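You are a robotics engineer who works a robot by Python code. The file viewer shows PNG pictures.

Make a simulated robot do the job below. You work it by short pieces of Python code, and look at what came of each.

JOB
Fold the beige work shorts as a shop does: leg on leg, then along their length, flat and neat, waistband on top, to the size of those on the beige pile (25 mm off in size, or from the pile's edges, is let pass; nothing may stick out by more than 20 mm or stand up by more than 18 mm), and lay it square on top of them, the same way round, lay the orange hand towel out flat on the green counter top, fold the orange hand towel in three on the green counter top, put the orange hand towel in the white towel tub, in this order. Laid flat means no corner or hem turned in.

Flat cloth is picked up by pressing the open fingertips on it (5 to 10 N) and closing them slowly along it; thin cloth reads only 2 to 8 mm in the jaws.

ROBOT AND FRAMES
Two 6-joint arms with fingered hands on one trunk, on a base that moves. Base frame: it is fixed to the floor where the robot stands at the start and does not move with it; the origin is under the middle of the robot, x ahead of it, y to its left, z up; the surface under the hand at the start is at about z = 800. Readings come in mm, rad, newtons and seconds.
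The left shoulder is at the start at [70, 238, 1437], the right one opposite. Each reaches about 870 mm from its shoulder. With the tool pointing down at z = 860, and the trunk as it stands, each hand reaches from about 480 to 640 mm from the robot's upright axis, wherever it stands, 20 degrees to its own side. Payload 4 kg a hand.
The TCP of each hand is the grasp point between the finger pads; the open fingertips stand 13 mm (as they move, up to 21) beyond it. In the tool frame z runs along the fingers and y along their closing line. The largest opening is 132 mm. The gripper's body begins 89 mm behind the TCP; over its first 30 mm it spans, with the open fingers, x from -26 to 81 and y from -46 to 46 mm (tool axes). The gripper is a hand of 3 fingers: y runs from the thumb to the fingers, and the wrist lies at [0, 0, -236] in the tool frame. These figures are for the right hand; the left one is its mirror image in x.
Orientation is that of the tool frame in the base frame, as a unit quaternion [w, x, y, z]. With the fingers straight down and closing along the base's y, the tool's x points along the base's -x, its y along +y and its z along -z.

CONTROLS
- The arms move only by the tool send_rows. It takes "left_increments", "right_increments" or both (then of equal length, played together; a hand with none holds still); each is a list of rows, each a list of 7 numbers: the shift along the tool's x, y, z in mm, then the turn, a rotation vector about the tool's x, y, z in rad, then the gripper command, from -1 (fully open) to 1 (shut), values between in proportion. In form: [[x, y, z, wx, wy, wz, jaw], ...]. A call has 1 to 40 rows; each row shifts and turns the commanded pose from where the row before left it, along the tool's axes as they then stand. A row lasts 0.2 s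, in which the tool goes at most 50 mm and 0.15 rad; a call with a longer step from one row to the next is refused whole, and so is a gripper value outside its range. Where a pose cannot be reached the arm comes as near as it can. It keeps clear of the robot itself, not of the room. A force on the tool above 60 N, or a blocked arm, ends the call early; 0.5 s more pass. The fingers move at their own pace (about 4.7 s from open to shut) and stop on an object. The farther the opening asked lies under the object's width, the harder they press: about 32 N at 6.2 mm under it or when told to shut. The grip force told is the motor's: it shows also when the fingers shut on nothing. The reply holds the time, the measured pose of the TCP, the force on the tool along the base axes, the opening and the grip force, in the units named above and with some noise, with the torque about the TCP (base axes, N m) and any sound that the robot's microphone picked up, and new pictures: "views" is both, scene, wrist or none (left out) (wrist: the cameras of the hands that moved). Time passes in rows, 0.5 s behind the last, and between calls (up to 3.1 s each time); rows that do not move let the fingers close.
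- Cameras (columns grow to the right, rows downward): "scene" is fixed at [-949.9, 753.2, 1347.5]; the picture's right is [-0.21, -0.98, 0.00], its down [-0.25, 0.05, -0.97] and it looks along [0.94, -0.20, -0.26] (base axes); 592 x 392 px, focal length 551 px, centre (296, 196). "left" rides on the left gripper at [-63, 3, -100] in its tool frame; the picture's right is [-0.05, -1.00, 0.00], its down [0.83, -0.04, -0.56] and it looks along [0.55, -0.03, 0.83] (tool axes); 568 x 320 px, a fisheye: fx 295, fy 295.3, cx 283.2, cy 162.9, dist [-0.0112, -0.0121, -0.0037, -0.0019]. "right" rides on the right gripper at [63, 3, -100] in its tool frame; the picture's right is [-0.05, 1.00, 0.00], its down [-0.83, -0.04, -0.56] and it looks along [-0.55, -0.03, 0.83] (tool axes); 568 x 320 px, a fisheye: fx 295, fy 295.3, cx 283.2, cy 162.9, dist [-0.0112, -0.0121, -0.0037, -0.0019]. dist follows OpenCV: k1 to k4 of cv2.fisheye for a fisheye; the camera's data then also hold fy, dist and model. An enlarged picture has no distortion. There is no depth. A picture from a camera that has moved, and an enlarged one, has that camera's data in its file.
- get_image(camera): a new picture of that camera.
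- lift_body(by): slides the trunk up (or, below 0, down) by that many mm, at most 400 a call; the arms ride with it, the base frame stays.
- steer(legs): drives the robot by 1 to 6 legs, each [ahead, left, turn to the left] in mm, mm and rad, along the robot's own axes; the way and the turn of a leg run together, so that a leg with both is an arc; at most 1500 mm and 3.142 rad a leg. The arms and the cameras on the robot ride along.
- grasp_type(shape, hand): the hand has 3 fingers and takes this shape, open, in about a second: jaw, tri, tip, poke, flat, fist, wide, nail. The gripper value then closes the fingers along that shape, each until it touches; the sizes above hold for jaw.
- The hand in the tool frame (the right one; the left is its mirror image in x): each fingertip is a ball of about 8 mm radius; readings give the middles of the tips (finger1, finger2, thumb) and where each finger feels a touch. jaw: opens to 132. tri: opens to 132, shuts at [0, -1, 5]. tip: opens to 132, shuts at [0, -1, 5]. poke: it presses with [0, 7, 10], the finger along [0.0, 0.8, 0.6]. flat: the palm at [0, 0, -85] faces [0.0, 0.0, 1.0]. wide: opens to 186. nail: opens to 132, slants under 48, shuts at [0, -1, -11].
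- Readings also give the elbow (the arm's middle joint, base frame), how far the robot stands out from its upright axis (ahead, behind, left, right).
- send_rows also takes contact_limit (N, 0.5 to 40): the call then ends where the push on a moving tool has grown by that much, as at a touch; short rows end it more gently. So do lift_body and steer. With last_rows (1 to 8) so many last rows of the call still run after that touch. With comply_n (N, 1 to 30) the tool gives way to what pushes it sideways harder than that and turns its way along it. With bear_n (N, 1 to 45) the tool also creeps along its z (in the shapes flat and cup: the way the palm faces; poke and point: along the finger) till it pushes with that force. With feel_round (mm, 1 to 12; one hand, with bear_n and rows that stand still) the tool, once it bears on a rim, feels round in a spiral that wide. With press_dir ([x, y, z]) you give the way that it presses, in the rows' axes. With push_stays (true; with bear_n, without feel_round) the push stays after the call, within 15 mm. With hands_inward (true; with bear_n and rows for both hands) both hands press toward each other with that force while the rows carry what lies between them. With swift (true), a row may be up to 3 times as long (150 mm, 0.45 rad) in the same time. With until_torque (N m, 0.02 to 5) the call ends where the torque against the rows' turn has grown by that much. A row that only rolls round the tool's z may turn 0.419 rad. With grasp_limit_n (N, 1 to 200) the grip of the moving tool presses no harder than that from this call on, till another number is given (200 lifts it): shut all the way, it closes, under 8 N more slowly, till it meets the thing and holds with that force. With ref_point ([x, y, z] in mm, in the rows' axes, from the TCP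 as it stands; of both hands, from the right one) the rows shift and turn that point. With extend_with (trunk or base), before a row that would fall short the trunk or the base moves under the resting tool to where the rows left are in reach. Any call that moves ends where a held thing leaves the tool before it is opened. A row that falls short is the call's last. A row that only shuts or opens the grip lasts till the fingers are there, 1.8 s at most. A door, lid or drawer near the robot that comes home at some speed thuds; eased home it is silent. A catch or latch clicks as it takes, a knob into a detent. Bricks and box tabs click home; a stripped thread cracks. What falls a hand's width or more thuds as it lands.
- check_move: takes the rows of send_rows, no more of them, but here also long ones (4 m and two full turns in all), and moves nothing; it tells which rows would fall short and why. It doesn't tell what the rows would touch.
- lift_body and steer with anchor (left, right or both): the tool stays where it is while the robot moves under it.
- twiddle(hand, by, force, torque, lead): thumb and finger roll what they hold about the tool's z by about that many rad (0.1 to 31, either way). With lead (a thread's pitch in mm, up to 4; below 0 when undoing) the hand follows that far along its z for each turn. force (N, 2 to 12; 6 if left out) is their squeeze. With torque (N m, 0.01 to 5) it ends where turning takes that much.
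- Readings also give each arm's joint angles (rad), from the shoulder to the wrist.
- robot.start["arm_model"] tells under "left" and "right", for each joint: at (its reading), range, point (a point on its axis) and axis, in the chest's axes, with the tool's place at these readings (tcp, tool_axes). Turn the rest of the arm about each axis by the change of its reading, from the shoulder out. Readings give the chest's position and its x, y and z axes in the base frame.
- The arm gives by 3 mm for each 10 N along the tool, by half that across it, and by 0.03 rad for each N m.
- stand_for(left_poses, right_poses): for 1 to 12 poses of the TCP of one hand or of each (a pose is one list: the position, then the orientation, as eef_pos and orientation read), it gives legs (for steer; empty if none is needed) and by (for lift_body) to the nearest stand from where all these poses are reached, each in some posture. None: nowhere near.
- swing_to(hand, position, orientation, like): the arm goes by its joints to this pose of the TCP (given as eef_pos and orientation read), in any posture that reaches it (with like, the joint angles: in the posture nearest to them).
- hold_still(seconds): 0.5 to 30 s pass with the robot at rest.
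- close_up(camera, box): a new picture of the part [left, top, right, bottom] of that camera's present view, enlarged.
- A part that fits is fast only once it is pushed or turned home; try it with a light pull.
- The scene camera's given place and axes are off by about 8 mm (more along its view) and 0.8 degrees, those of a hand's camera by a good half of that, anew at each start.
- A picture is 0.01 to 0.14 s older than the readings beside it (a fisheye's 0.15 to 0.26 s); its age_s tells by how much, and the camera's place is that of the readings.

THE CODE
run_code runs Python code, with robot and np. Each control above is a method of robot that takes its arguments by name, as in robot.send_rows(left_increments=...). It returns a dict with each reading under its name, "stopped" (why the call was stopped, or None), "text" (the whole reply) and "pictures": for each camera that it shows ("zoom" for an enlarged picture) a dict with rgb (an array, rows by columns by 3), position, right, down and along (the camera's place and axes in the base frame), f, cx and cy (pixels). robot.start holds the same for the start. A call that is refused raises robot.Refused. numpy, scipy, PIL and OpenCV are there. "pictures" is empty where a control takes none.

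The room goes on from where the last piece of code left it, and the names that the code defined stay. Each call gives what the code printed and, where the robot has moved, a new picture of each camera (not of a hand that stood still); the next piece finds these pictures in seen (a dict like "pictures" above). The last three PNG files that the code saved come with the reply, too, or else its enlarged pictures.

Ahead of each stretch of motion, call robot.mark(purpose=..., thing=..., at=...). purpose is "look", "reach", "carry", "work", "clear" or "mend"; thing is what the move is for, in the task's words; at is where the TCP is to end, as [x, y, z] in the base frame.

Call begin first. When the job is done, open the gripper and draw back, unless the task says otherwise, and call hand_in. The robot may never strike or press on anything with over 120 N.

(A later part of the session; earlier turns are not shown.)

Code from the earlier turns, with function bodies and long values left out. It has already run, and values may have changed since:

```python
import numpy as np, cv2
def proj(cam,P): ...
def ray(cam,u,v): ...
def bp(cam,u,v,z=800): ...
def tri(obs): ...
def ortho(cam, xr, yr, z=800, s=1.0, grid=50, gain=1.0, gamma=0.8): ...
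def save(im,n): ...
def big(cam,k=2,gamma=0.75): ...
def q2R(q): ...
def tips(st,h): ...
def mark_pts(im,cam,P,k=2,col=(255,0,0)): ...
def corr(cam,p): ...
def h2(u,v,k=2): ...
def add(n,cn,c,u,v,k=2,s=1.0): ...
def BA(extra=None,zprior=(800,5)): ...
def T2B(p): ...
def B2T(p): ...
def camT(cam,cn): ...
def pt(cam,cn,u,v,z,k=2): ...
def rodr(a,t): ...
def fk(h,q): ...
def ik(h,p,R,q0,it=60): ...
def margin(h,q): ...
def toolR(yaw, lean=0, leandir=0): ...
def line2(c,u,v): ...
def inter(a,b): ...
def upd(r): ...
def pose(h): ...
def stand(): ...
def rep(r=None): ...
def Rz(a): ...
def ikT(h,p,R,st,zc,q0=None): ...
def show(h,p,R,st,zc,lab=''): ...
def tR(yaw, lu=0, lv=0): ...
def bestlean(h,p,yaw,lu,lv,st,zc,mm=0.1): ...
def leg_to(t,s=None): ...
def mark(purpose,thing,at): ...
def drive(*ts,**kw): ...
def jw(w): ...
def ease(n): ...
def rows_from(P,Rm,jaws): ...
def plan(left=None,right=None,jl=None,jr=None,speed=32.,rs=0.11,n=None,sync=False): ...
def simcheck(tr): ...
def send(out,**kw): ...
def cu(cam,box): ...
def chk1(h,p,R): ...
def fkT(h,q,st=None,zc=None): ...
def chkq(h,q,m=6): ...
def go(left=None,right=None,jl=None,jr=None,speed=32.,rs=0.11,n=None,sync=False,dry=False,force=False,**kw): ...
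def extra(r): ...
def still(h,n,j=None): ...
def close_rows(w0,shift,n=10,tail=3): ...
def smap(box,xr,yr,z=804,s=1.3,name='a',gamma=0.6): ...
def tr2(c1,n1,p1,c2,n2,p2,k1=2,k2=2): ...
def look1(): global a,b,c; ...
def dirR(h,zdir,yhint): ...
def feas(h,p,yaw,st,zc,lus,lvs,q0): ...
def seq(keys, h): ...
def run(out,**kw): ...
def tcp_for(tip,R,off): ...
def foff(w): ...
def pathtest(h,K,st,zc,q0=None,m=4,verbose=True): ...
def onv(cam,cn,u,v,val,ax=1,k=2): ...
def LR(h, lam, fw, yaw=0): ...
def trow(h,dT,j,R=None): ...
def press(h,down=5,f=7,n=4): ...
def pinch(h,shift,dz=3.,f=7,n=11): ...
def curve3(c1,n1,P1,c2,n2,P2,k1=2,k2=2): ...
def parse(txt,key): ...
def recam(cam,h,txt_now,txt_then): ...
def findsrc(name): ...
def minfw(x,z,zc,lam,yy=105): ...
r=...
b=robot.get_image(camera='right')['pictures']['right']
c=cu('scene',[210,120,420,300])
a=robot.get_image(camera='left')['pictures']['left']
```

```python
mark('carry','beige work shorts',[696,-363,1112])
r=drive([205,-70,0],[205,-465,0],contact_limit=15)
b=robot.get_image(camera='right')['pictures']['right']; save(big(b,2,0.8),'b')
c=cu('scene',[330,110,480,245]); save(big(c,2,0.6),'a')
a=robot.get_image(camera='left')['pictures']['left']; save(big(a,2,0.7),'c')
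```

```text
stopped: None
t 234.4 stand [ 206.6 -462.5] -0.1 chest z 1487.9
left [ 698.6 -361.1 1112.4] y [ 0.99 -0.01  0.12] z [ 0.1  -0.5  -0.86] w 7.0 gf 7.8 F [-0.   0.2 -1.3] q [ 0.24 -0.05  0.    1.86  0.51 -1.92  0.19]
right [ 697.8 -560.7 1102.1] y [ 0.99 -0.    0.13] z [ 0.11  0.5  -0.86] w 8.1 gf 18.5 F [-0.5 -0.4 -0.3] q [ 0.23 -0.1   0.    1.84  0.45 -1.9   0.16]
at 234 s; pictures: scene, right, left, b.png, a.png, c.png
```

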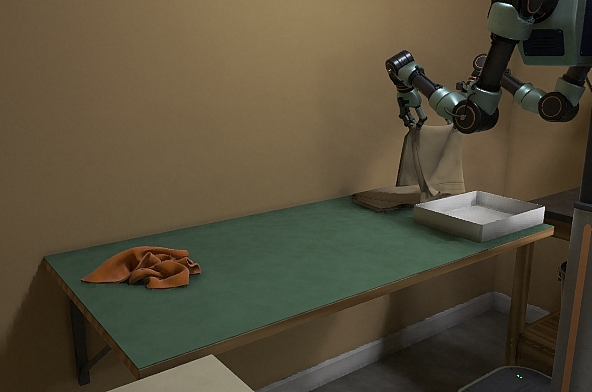

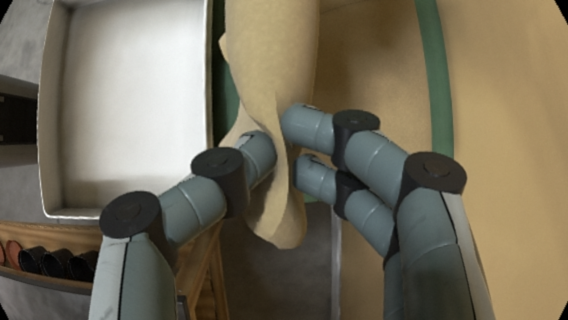

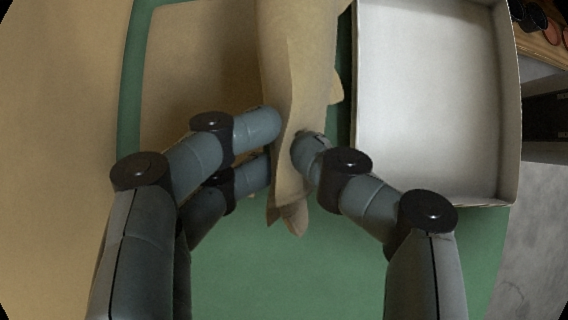

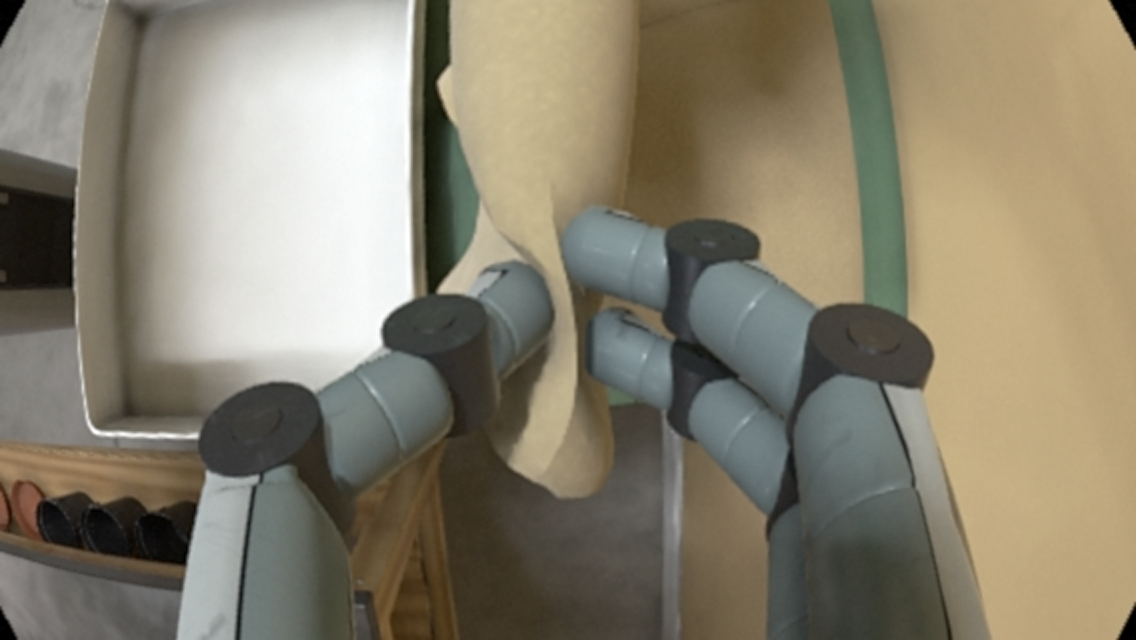

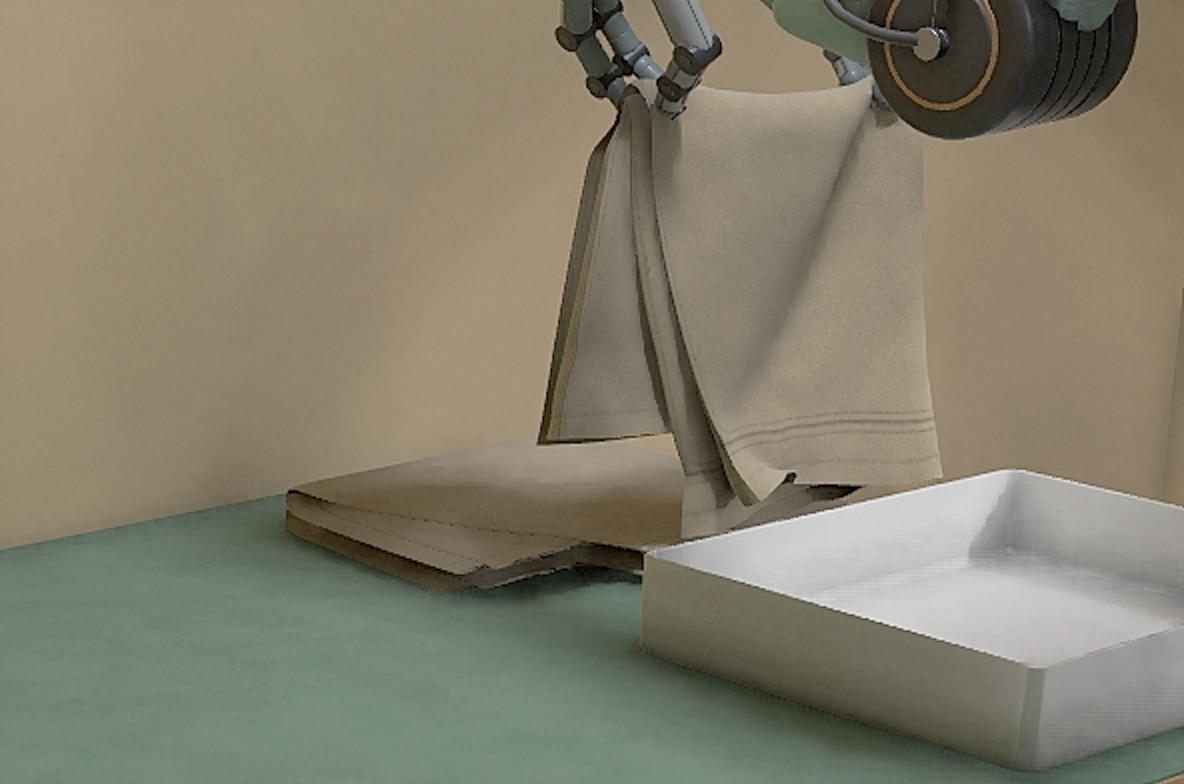

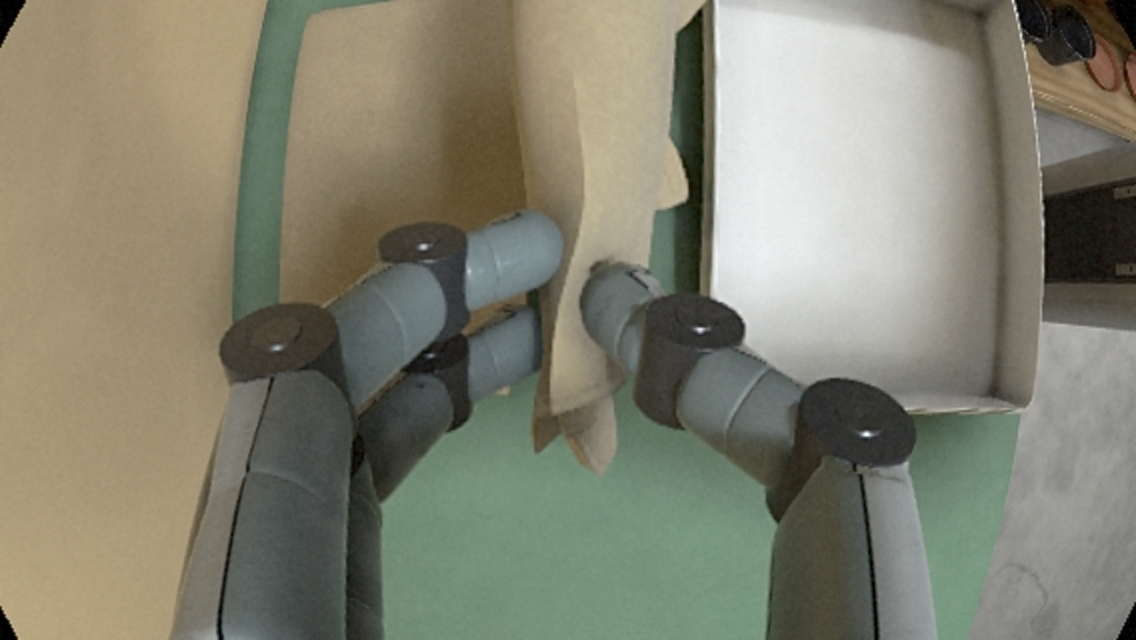

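```python
o1=ortho(camT(a,'left'),(600,1020),(-660,-240),z=826,s=1.6,gamma=0.7)
o2=ortho(camT(b,'right'),(600,1020),(-660,-240),z=826,s=1.6,gamma=0.8)
save(np.hstack([o1,o2]),'c')
print(pt(a,'left',307,15,826),pt(a,'left',280,290,826),pt(a,'left',505,393,812),pt(b,'right',865,290,826),pt(b,'right',832,5,826))
print('tub',pt(a,'left',703,200,861),pt(b,'right',425,200,861))
print('Ltip',tr2(a,'left',(688,203),c,'scene',(750,503)),tr2(b,'right',(442,72),c,'scene',(750,503)), 'waist right',tr2(b,'right',(437,290),c,'scene',(941,477)))
print('Rtip',onv(c,'scene',682,540,696,ax=0),'hem',onv(c,'scene',540,443,700,ax=0))
```

```text
[ 962.3 -595.5  826. ] [ 959.8 -359.   826. ] [ 774.1 -288.8  812. ] [ 960.6 -565.   826. ] [ 960.4 -325.1  826. ]
tub [ 642.5 -426.8  861. ] [ 639.4 -496.9  861. ]
Ltip (array([ 654.4, -421.9,  866.1]), 2.4) (array([ 652. , -415.8,  867.2]), 0.4) waist right (array([ 636. , -559.1,  865.1]), 11.3)
Rtip [ 696.  -408.   835.9] hem [ 700.  -281.9  913.9]
at 234 s; pictures: c.png
```

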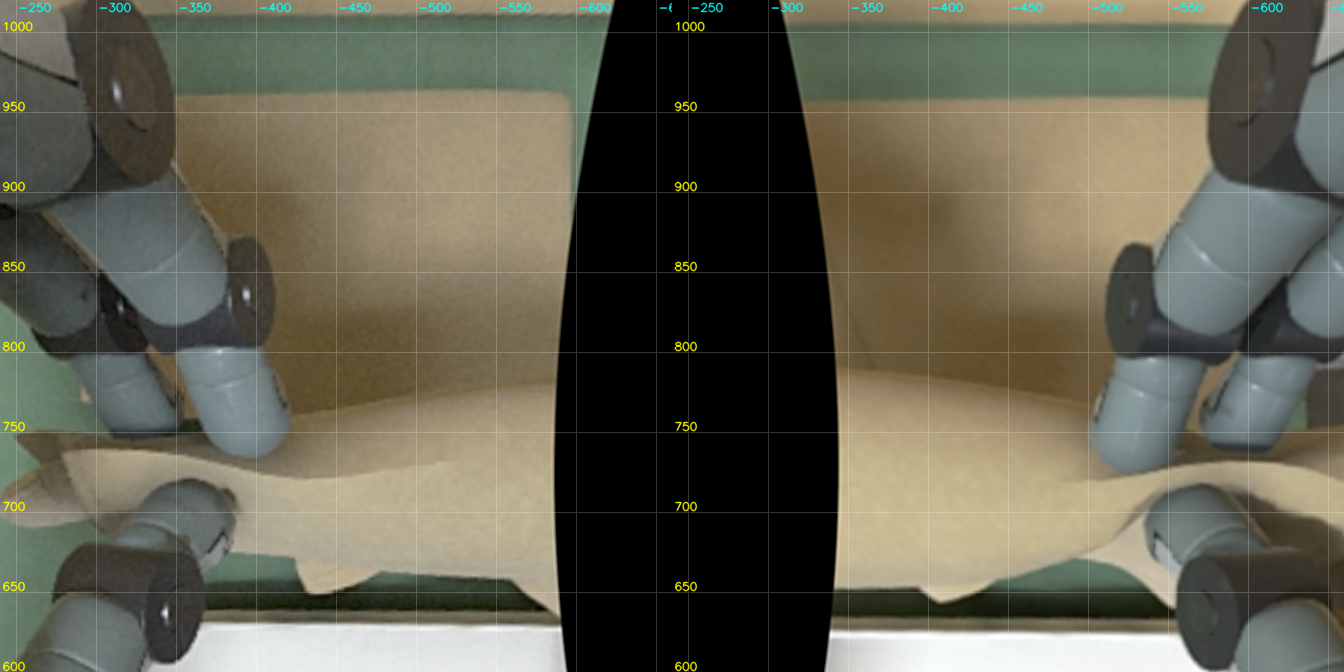

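```python
mark('carry','beige work shorts',[742,-364,1022])
W=[(677,1107,10,0),(675,1088,9,0),(691,1066,8,1),(742,1022,6,3)]
L_=[((u,-364,z),LR('left',30,7)) for u,z,dz,du in W]; R_=[((u-du,-564,z-dz),LR('right',30,7)) for u,z,dz,du in W]
r=go(left=L_,right=R_,speed=9,sync=True,views='none')
b=robot.get_image(camera='right')['pictures']['right']; save(big(b,2,0.8),'b')
c=cu('scene',[335,135,475,235]); save(big(c,2,0.6),'a')
a=robot.get_image(camera='left')['pictures']['left']; save(big(a,2,0.7),'c')
```

```text
left rows 19 worst err 0.0 min marg 0.07 max dq 0.04 end q [ 0.31 -0.05  0.    1.45  0.48 -1.63  0.04]
right rows 19 worst err 0.0 min marg 0.06 max dq 0.04 end q [ 0.31 -0.05  0.    1.44  0.47 -1.62  0.03]
stopped: None
t 238.6 stand [ 206.7 -462.3] -0.1 chest z 1487.9
left [ 742.2 -363.6 1021. ] y [0.99 0.   0.12] z [ 0.11 -0.5  -0.86] w 7.0 gf 8.4 F [ 0.2  0.4 -0.6] q [ 0.3  -0.04  0.    1.48  0.48 -1.64  0.05]
right [ 739.4 -563.5 1016.6] y [ 0.99 -0.    0.12] z [ 0.11  0.5  -0.86] w 8.1 gf 17.9 F [-0.2  0.1 -0.3] q [ 0.29 -0.06  0.    1.48  0.47 -1.63  0.04]
at 239 s; pictures: scene, right, left, b.png, a.png, c.png
```

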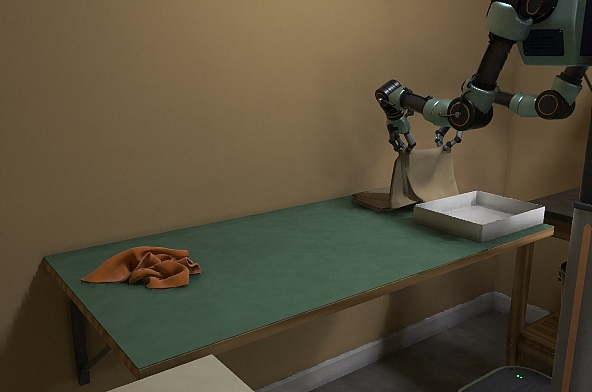

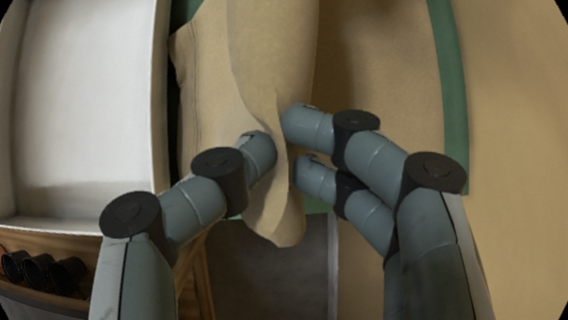

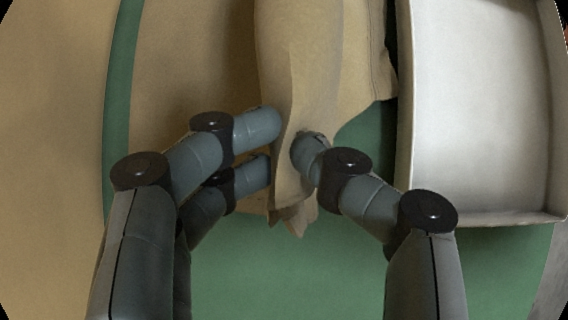

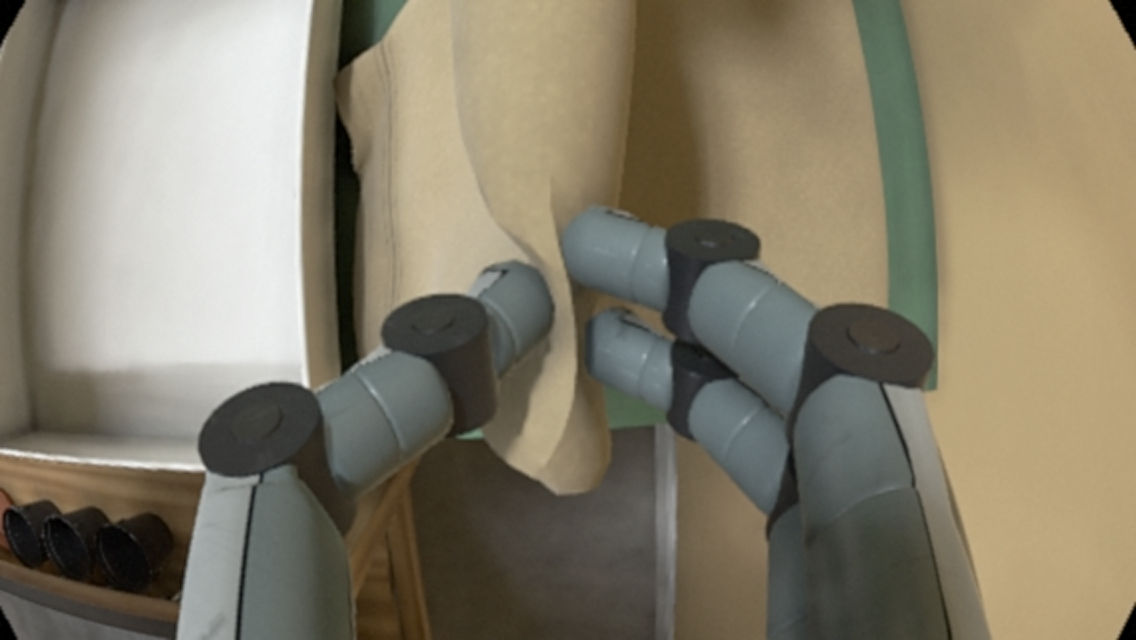

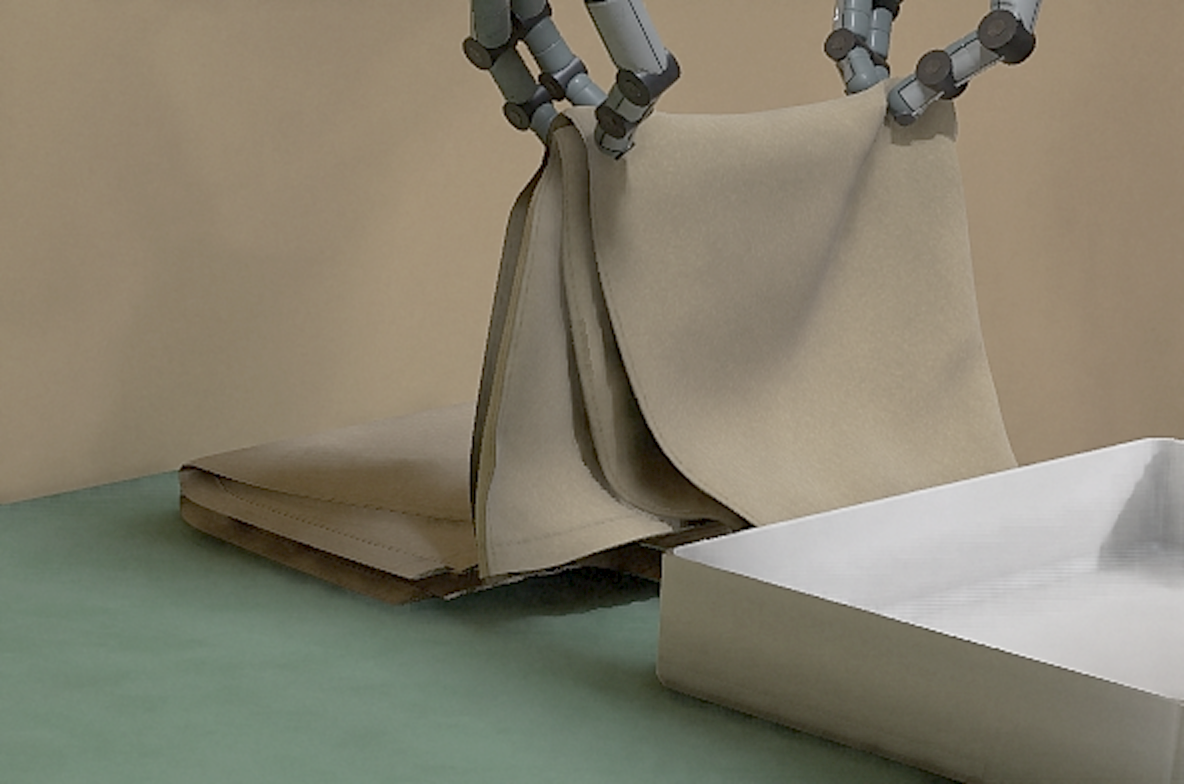

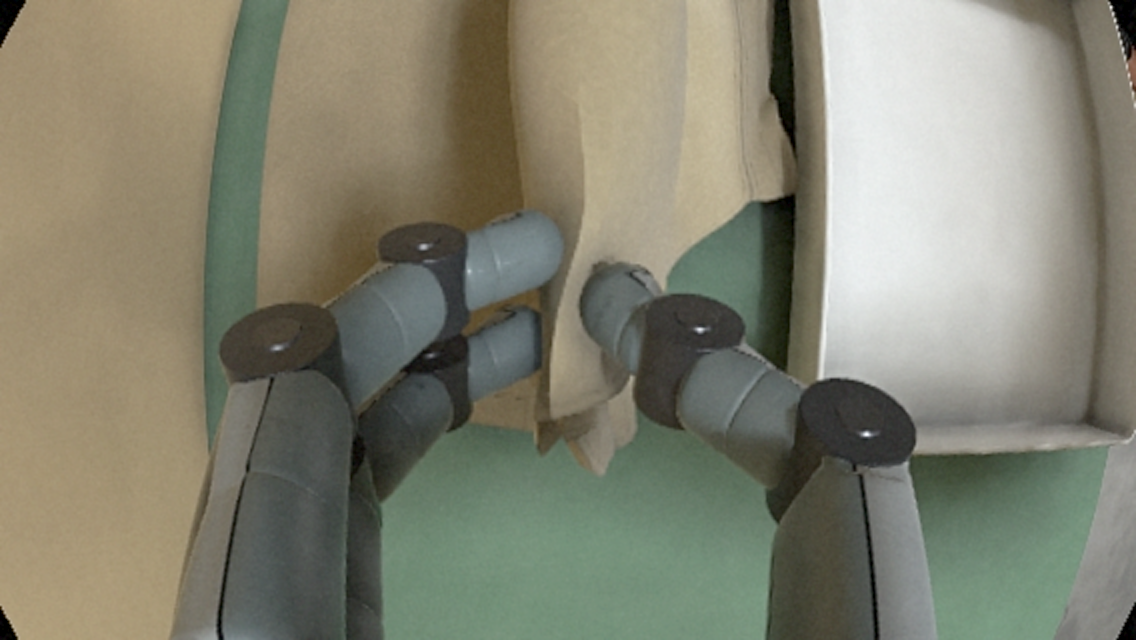

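```python
mark('carry','beige work shorts',[832,-364,948])
r=go(left=[((832,-364,948),LR('left',30,8))],right=[((827,-564,945),LR('right',30,8))],speed=10,sync=True,views='none')
r=drive([296,-463,0],anchor='both')
r=upd(robot.lift_body(by=-165,anchor='both')); rep(r)
b=robot.get_image(camera='right')['pictures']['right']; save(big(b,2,0.8),'b')
c=cu('scene',[335,140,475,235]); save(big(c,2,0.6),'a')
a=robot.get_image(camera='left')['pictures']['left']; save(big(a,2,0.7),'c')
```

```text
left rows 15 worst err 0.0 min marg 0.10 max dq 0.10 end q [ 0.73 -0.03  0.    0.54  0.54 -1.18 -0.2 ]
right rows 15 worst err 0.0 min marg 0.10 max dq 0.09 end q [ 0.71 -0.03  0.    0.58  0.54 -1.19 -0.2 ]
stopped: None
t 243.3 stand [ 206.7 -462.3] -0.1 chest z 1487.8
left [ 831.3 -363.6  949. ] y [0.99 0.   0.13] z [ 0.12 -0.5  -0.86] w 7.0 gf 7.9 F [-0.2  0.1 -0.5] q [ 0.67 -0.03  0.    0.67  0.52 -1.24 -0.16]
right [ 826.1 -564.   944.3] y [0.99 0.   0.14] z [ 0.12  0.5  -0.86] w 8.1 gf 17.9 F [-0.5 -0.3  0.5] q [ 0.65 -0.04  0.    0.68  0.52 -1.23 -0.17]
stopped: None
t 246.2 stand [ 292.8 -466.9] -0.2 chest z 1487.8
left [ 830.  -364.7  949. ] y [ 0.99 -0.01  0.13] z [ 0.11 -0.5  -0.86] w 7.0 gf 8.4 F [-0.2  0.5 -0.7] q [ 0.29 -0.04  0.    1.26  0.48 -1.43 -0.07]
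right [ 824.7 -565.   944.9] y [0.99 0.   0.14] z [ 0.12  0.5  -0.86] w 8.1 gf 18.0 F [-0.1 -0.3  0.2] q [ 0.27 -0.05  0.    1.27  0.48 -1.42 -0.08]
stopped: None
t 249.2 stand [ 292.9 -466.9] -0.2 chest z 1322.7
left [ 829.3 -364.8  950.1] y [ 0.99 -0.01  0.14] z [ 0.11 -0.5  -0.86] w 7.0 gf 8.4 F [-0.2  0.7 -0.7] q [ 0.36 -0.06  0.    1.7   0.49 -1.88  0.17]
right [ 824.3 -564.8  946. ] y [0.99 0.   0.14] z [ 0.12  0.5  -0.86] w 8.1 gf 18.0 F [-0.4 -0.   0.3] q [ 0.34 -0.07  0.    1.71  0.47 -1.87  0.16]
at 249 s; pictures: scene, right, left, b.png, a.png, c.png
```

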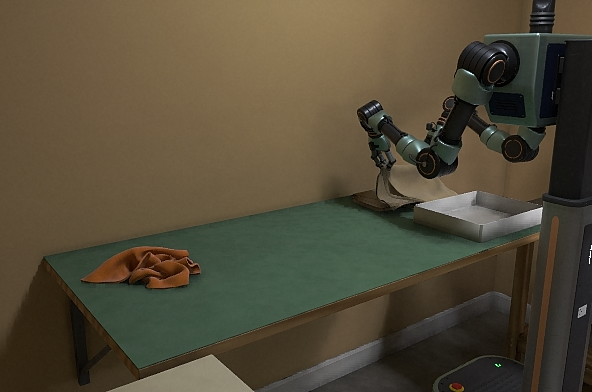

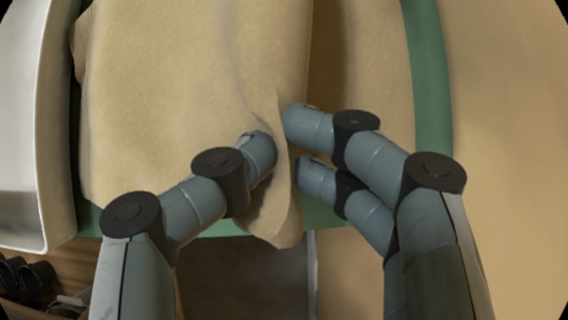

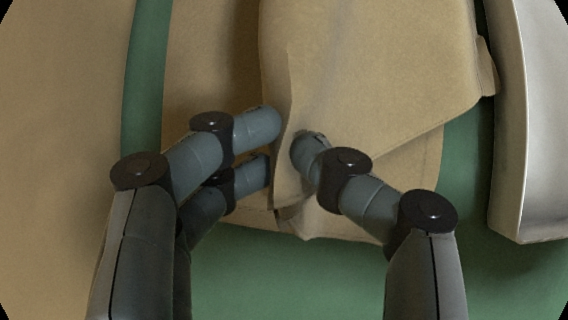

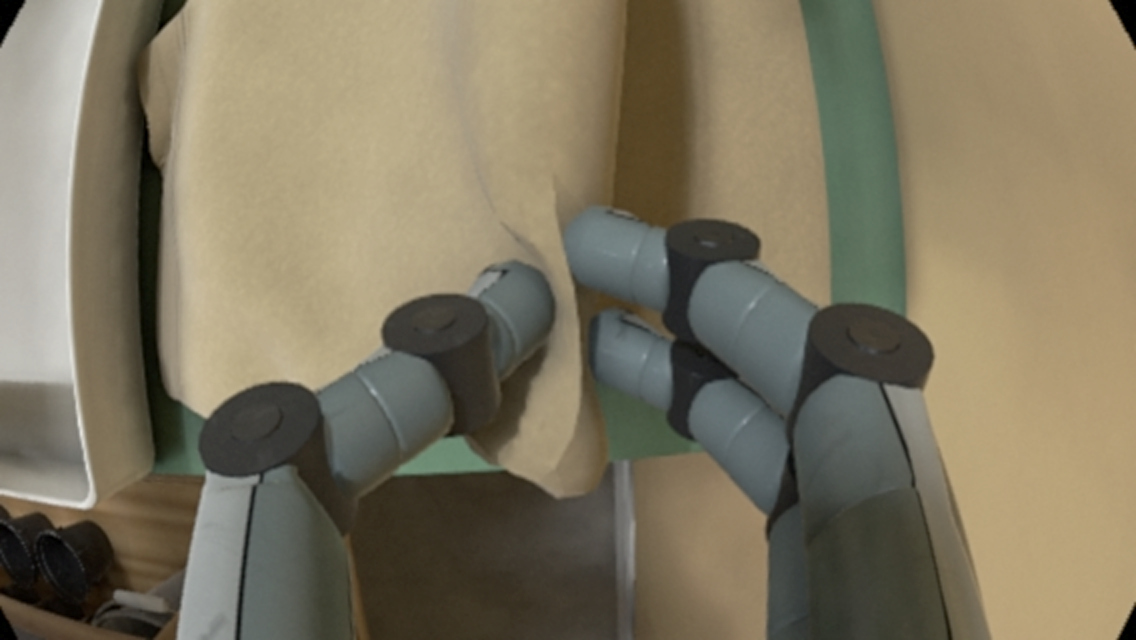

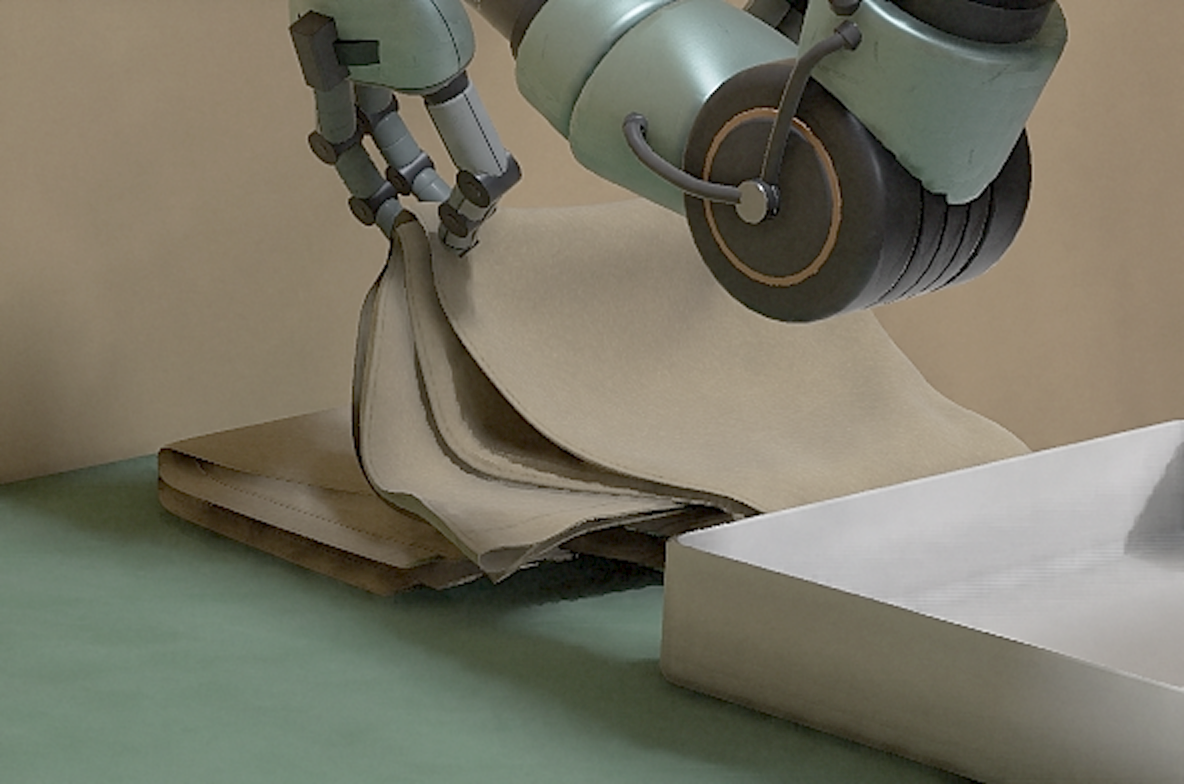

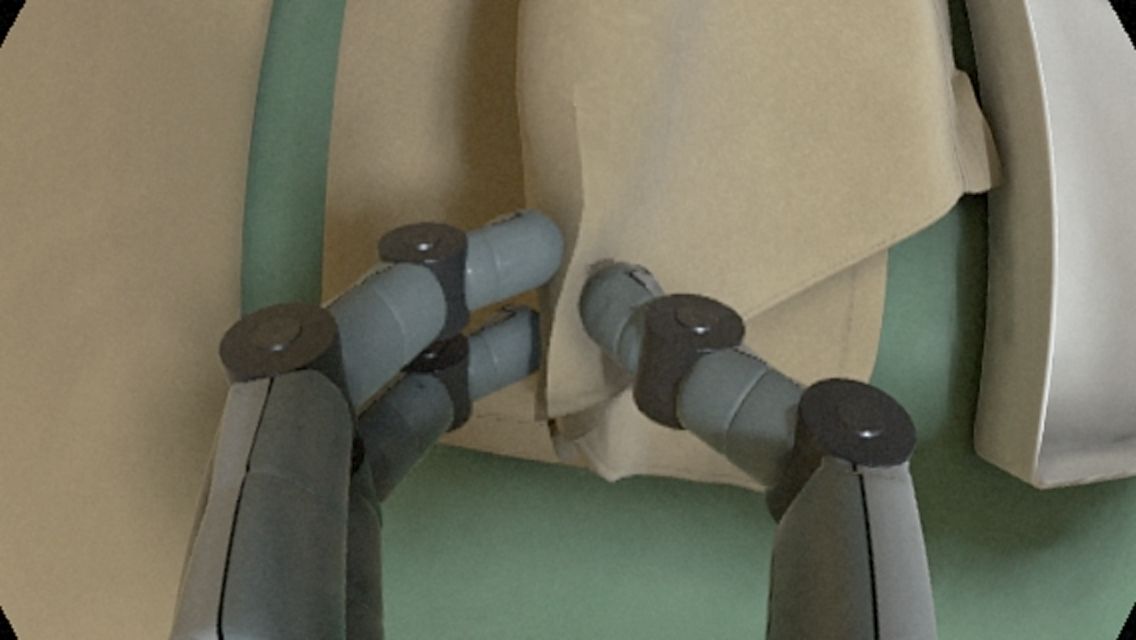

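```python
mark('carry','beige work shorts',[946,-364,853])
r=go(left=[((895,-364,898),LR('left',30,7)),((946,-364,853),LR('left',30,6))],right=[((890,-564,896),LR('right',30,7)),((941,-564,853),LR('right',30,6))],speed=9,sync=True,views='none')
b=robot.get_image(camera='right')['pictures']['right']; save(big(b,2,0.8),'b')
c=cu('scene',[335,160,455,230]); save(big(c,2,0.6),'a')
a=robot.get_image(camera='left')['pictures']['left']; save(big(a,2,0.7),'c')
```

```text
left rows 20 worst err 0.0 min marg 0.10 max dq 0.09 end q [ 0.82 -0.02  0.    0.62  0.52 -1.36 -0.1 ]
right rows 20 worst err 0.0 min marg 0.07 max dq 0.09 end q [ 0.8  -0.04  0.    0.65  0.5  -1.37 -0.08]
stopped: None
t 253.6 stand [ 292.8 -466.9] -0.2 chest z 1323.0
left [ 945.4 -363.9  854.9] y [ 0.99 -0.    0.11] z [ 0.09 -0.5  -0.86] w 6.4 gf 17.9 F [-2.4 -0.2  3.7] q [ 0.77 -0.03  0.    0.72  0.51 -1.4  -0.08]
right [ 940.2 -564.3  855. ] y [ 0.99 -0.    0.11] z [ 0.09  0.5  -0.86] w 7.5 gf 18.3 F [-3.8  0.2  5.8] q [ 0.75 -0.04  0.    0.76  0.5  -1.41 -0.07]
at 254 s; pictures: scene, right, left, b.png, a.png, c.png
```

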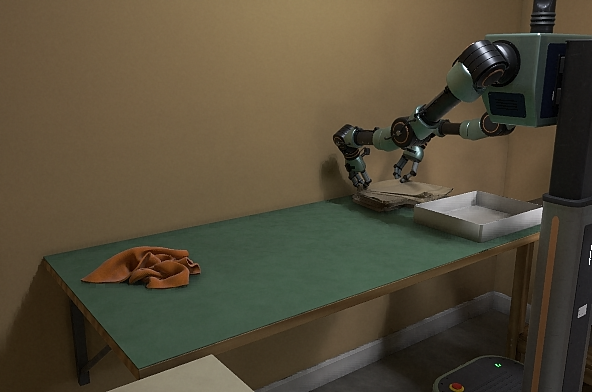

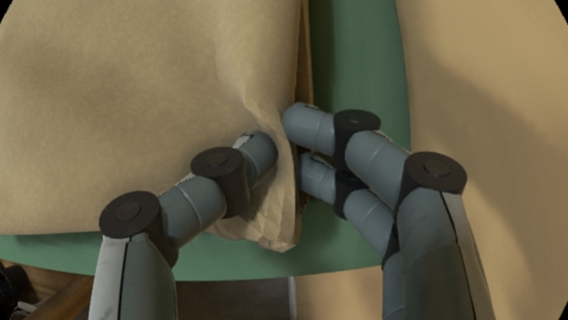

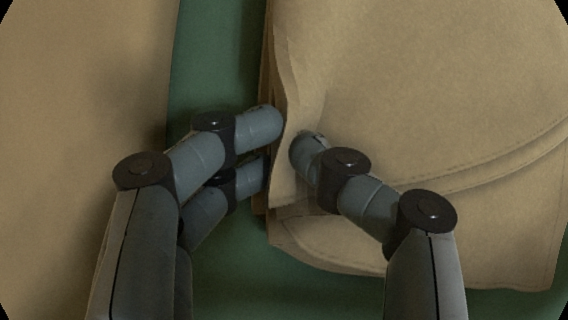

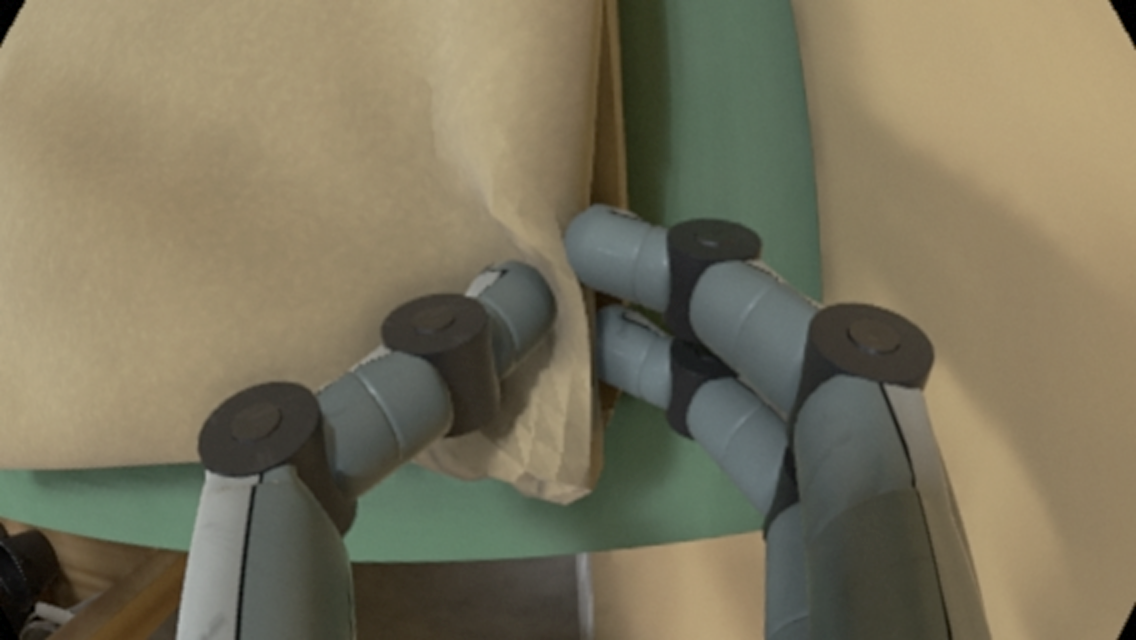

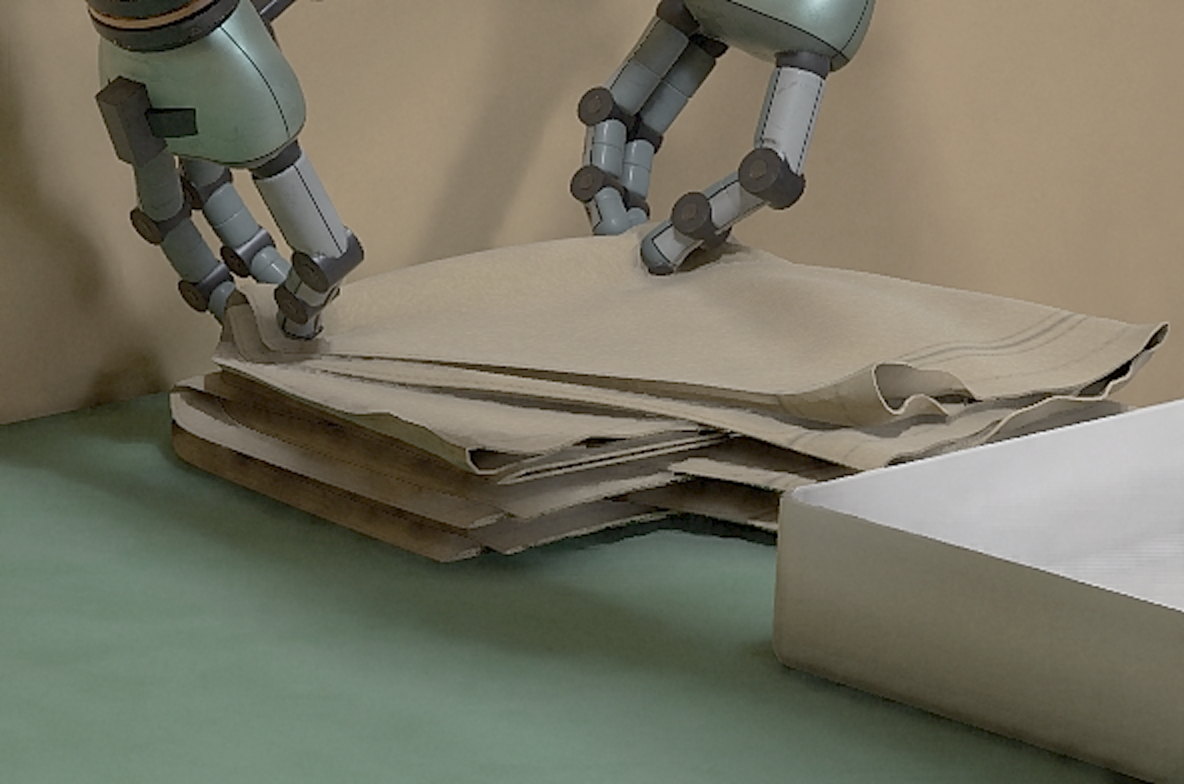

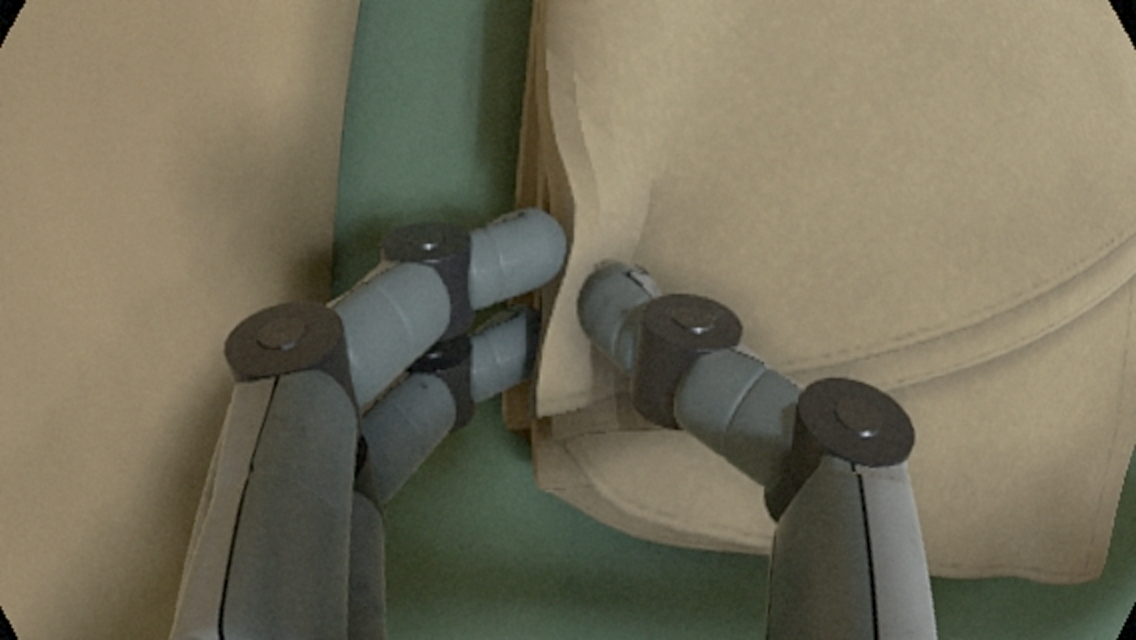

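```python
print('hem corner',tr2(a,'left',(1102,578),c,'scene',(470,452)))
print('pile far',pt(a,'left',505,425,826),pt(a,'left',530,10,826),pt(b,'right',626,190,826))
print('my base of fold',pt(a,'left',538,485,840),pt(b,'right',600,20,845), pt(b,'right',565,503,850))
a2=cu('left',[400,0,568,200]); save(big(a2,2,0.7),'b')
b2=cu('right',[0,60,170,280]); save(big(b2,2,0.8),'c')
c2=cu('scene',[385,170,465,222]); save(big(c2,2,0.6),'a')
```

```text
hem corner (array([ 763.9, -286.3,  847.1]), 0.6)
pile far [ 964.8 -333.1  826. ] [ 964.  -445.6  826. ] [ 960.5 -534.1  826. ]
my base of fold [ 953.8 -322.2  840. ] [ 953.4 -495.7  845. ] [ 939.8 -604.8  850. ]
at 254 s; pictures: b.png, c.png, a.png
```

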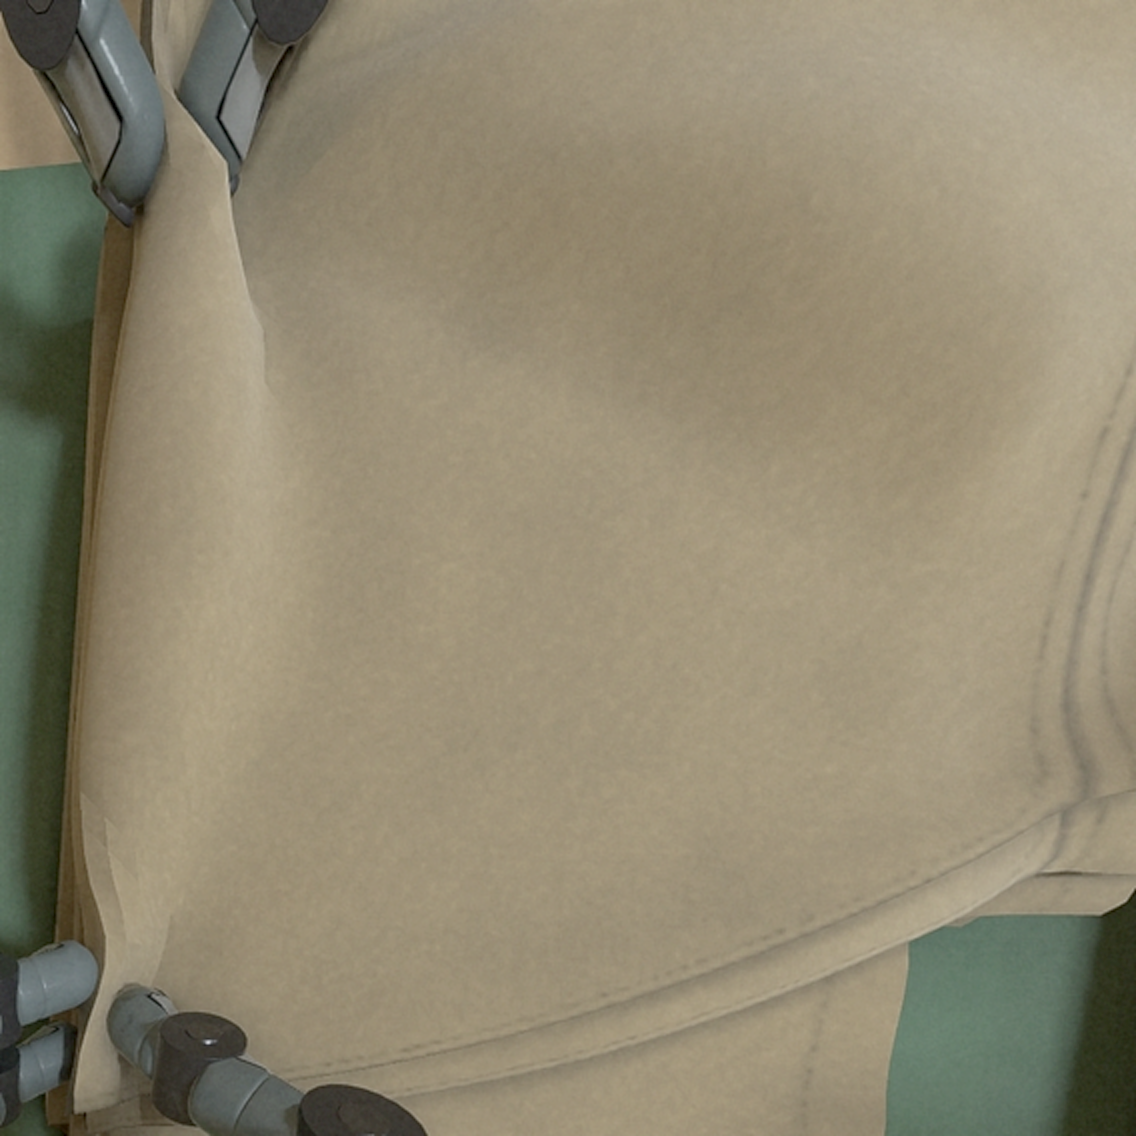

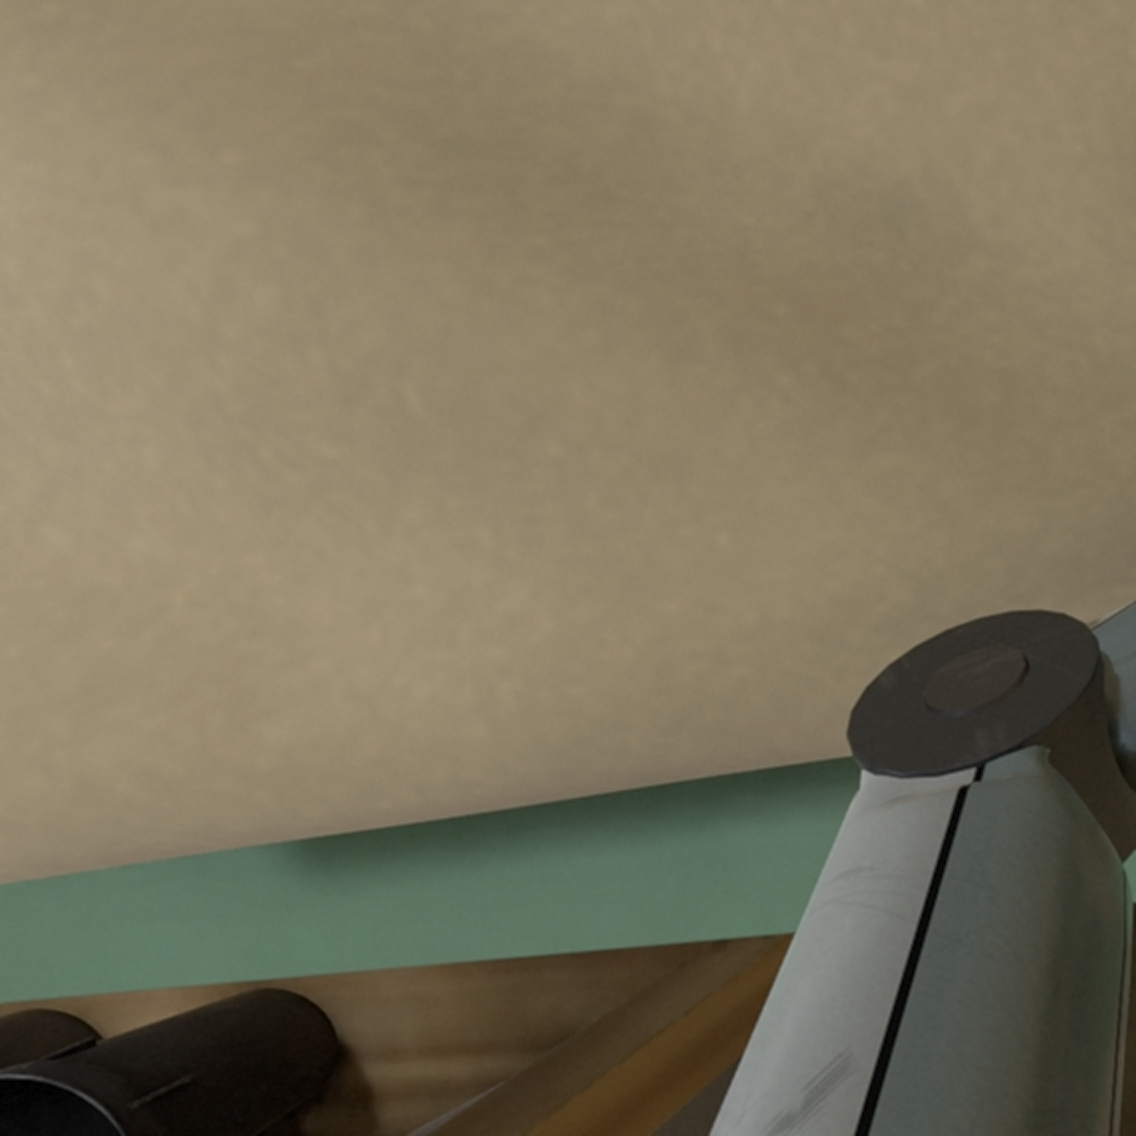

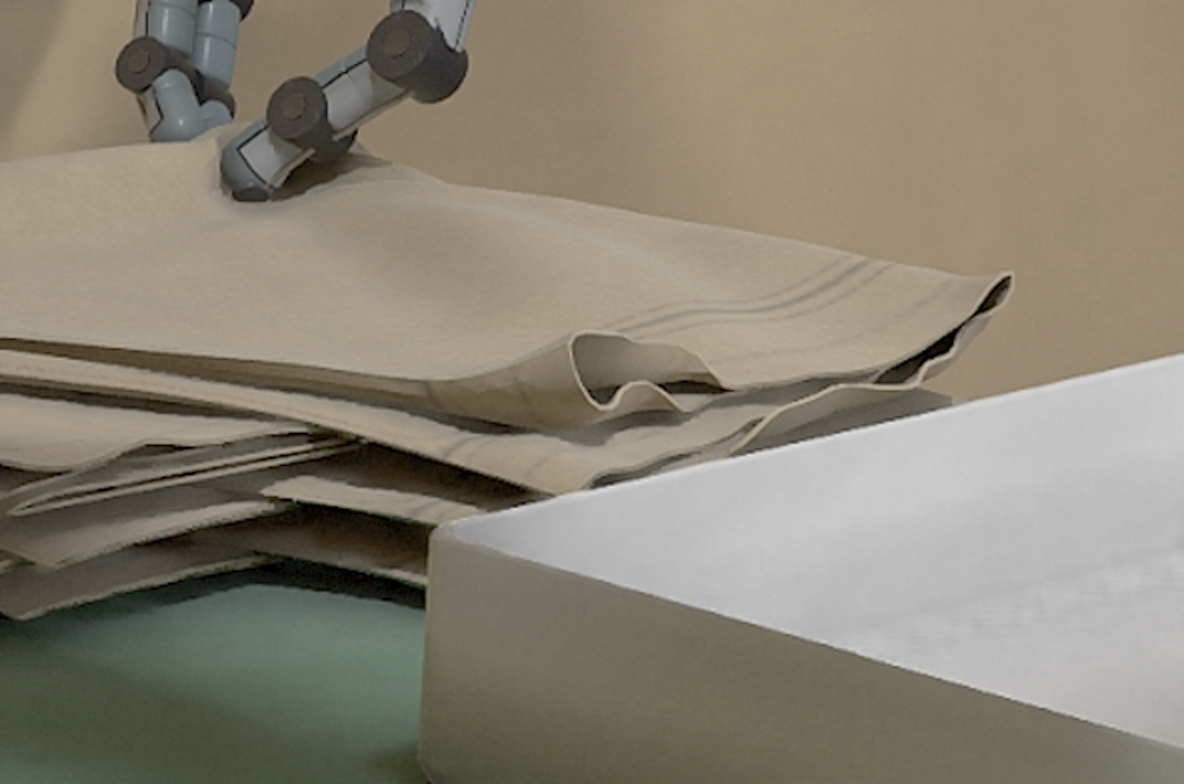

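```python
mark('clear','beige work shorts',[905,-355,925])
out={}
for h in ('left','right'):
    p,R=pose(h); sg=1 if h=='left' else -1
    out[h]=seq([(p+[1,0,2],None,8,1),(p+[12,0,4],None,32,5),(p+[13,0,12],None,34,1),(p+[8,sg*3,34],None,38,2),(p+[-12,sg*6,58],None,43,2),(p+[-38,sg*9,70],None,43,2),(p+[-45,sg*10,72],None,43,1)],h)
r=run(out,views='none')
b=robot.get_image(camera='right')['pictures']['right']; save(big(b,2,0.8),'b')
c=cu('scene',[342,165,462,225]); save(big(c,2,0.6),'a')
a=robot.get_image(camera='left')['pictures']['left']; save(big(a,2,0.7),'c')
```

```text
stopped: None
t 258.0 stand [ 292.9 -466.9] -0.2 chest z 1322.9
left [ 901.6 -354.4  924.3] y [ 0.99 -0.    0.11] z [ 0.09 -0.5  -0.86] w 42.9 gf 0.1 F [-0.1  0.6 -0.1] q [ 0.57 -0.01  0.    1.28  0.52 -1.72  0.09]
right [ 897.8 -573.4  923.7] y [ 0.99 -0.    0.11] z [ 0.09  0.5  -0.86] w 43.2 gf 0.1 F [-0.4 -0.5  0.9] q [ 0.57 -0.03  0.    1.29  0.51 -1.72  0.09]
at 258 s; pictures: scene, right, left, b.png, a.png, c.png
```

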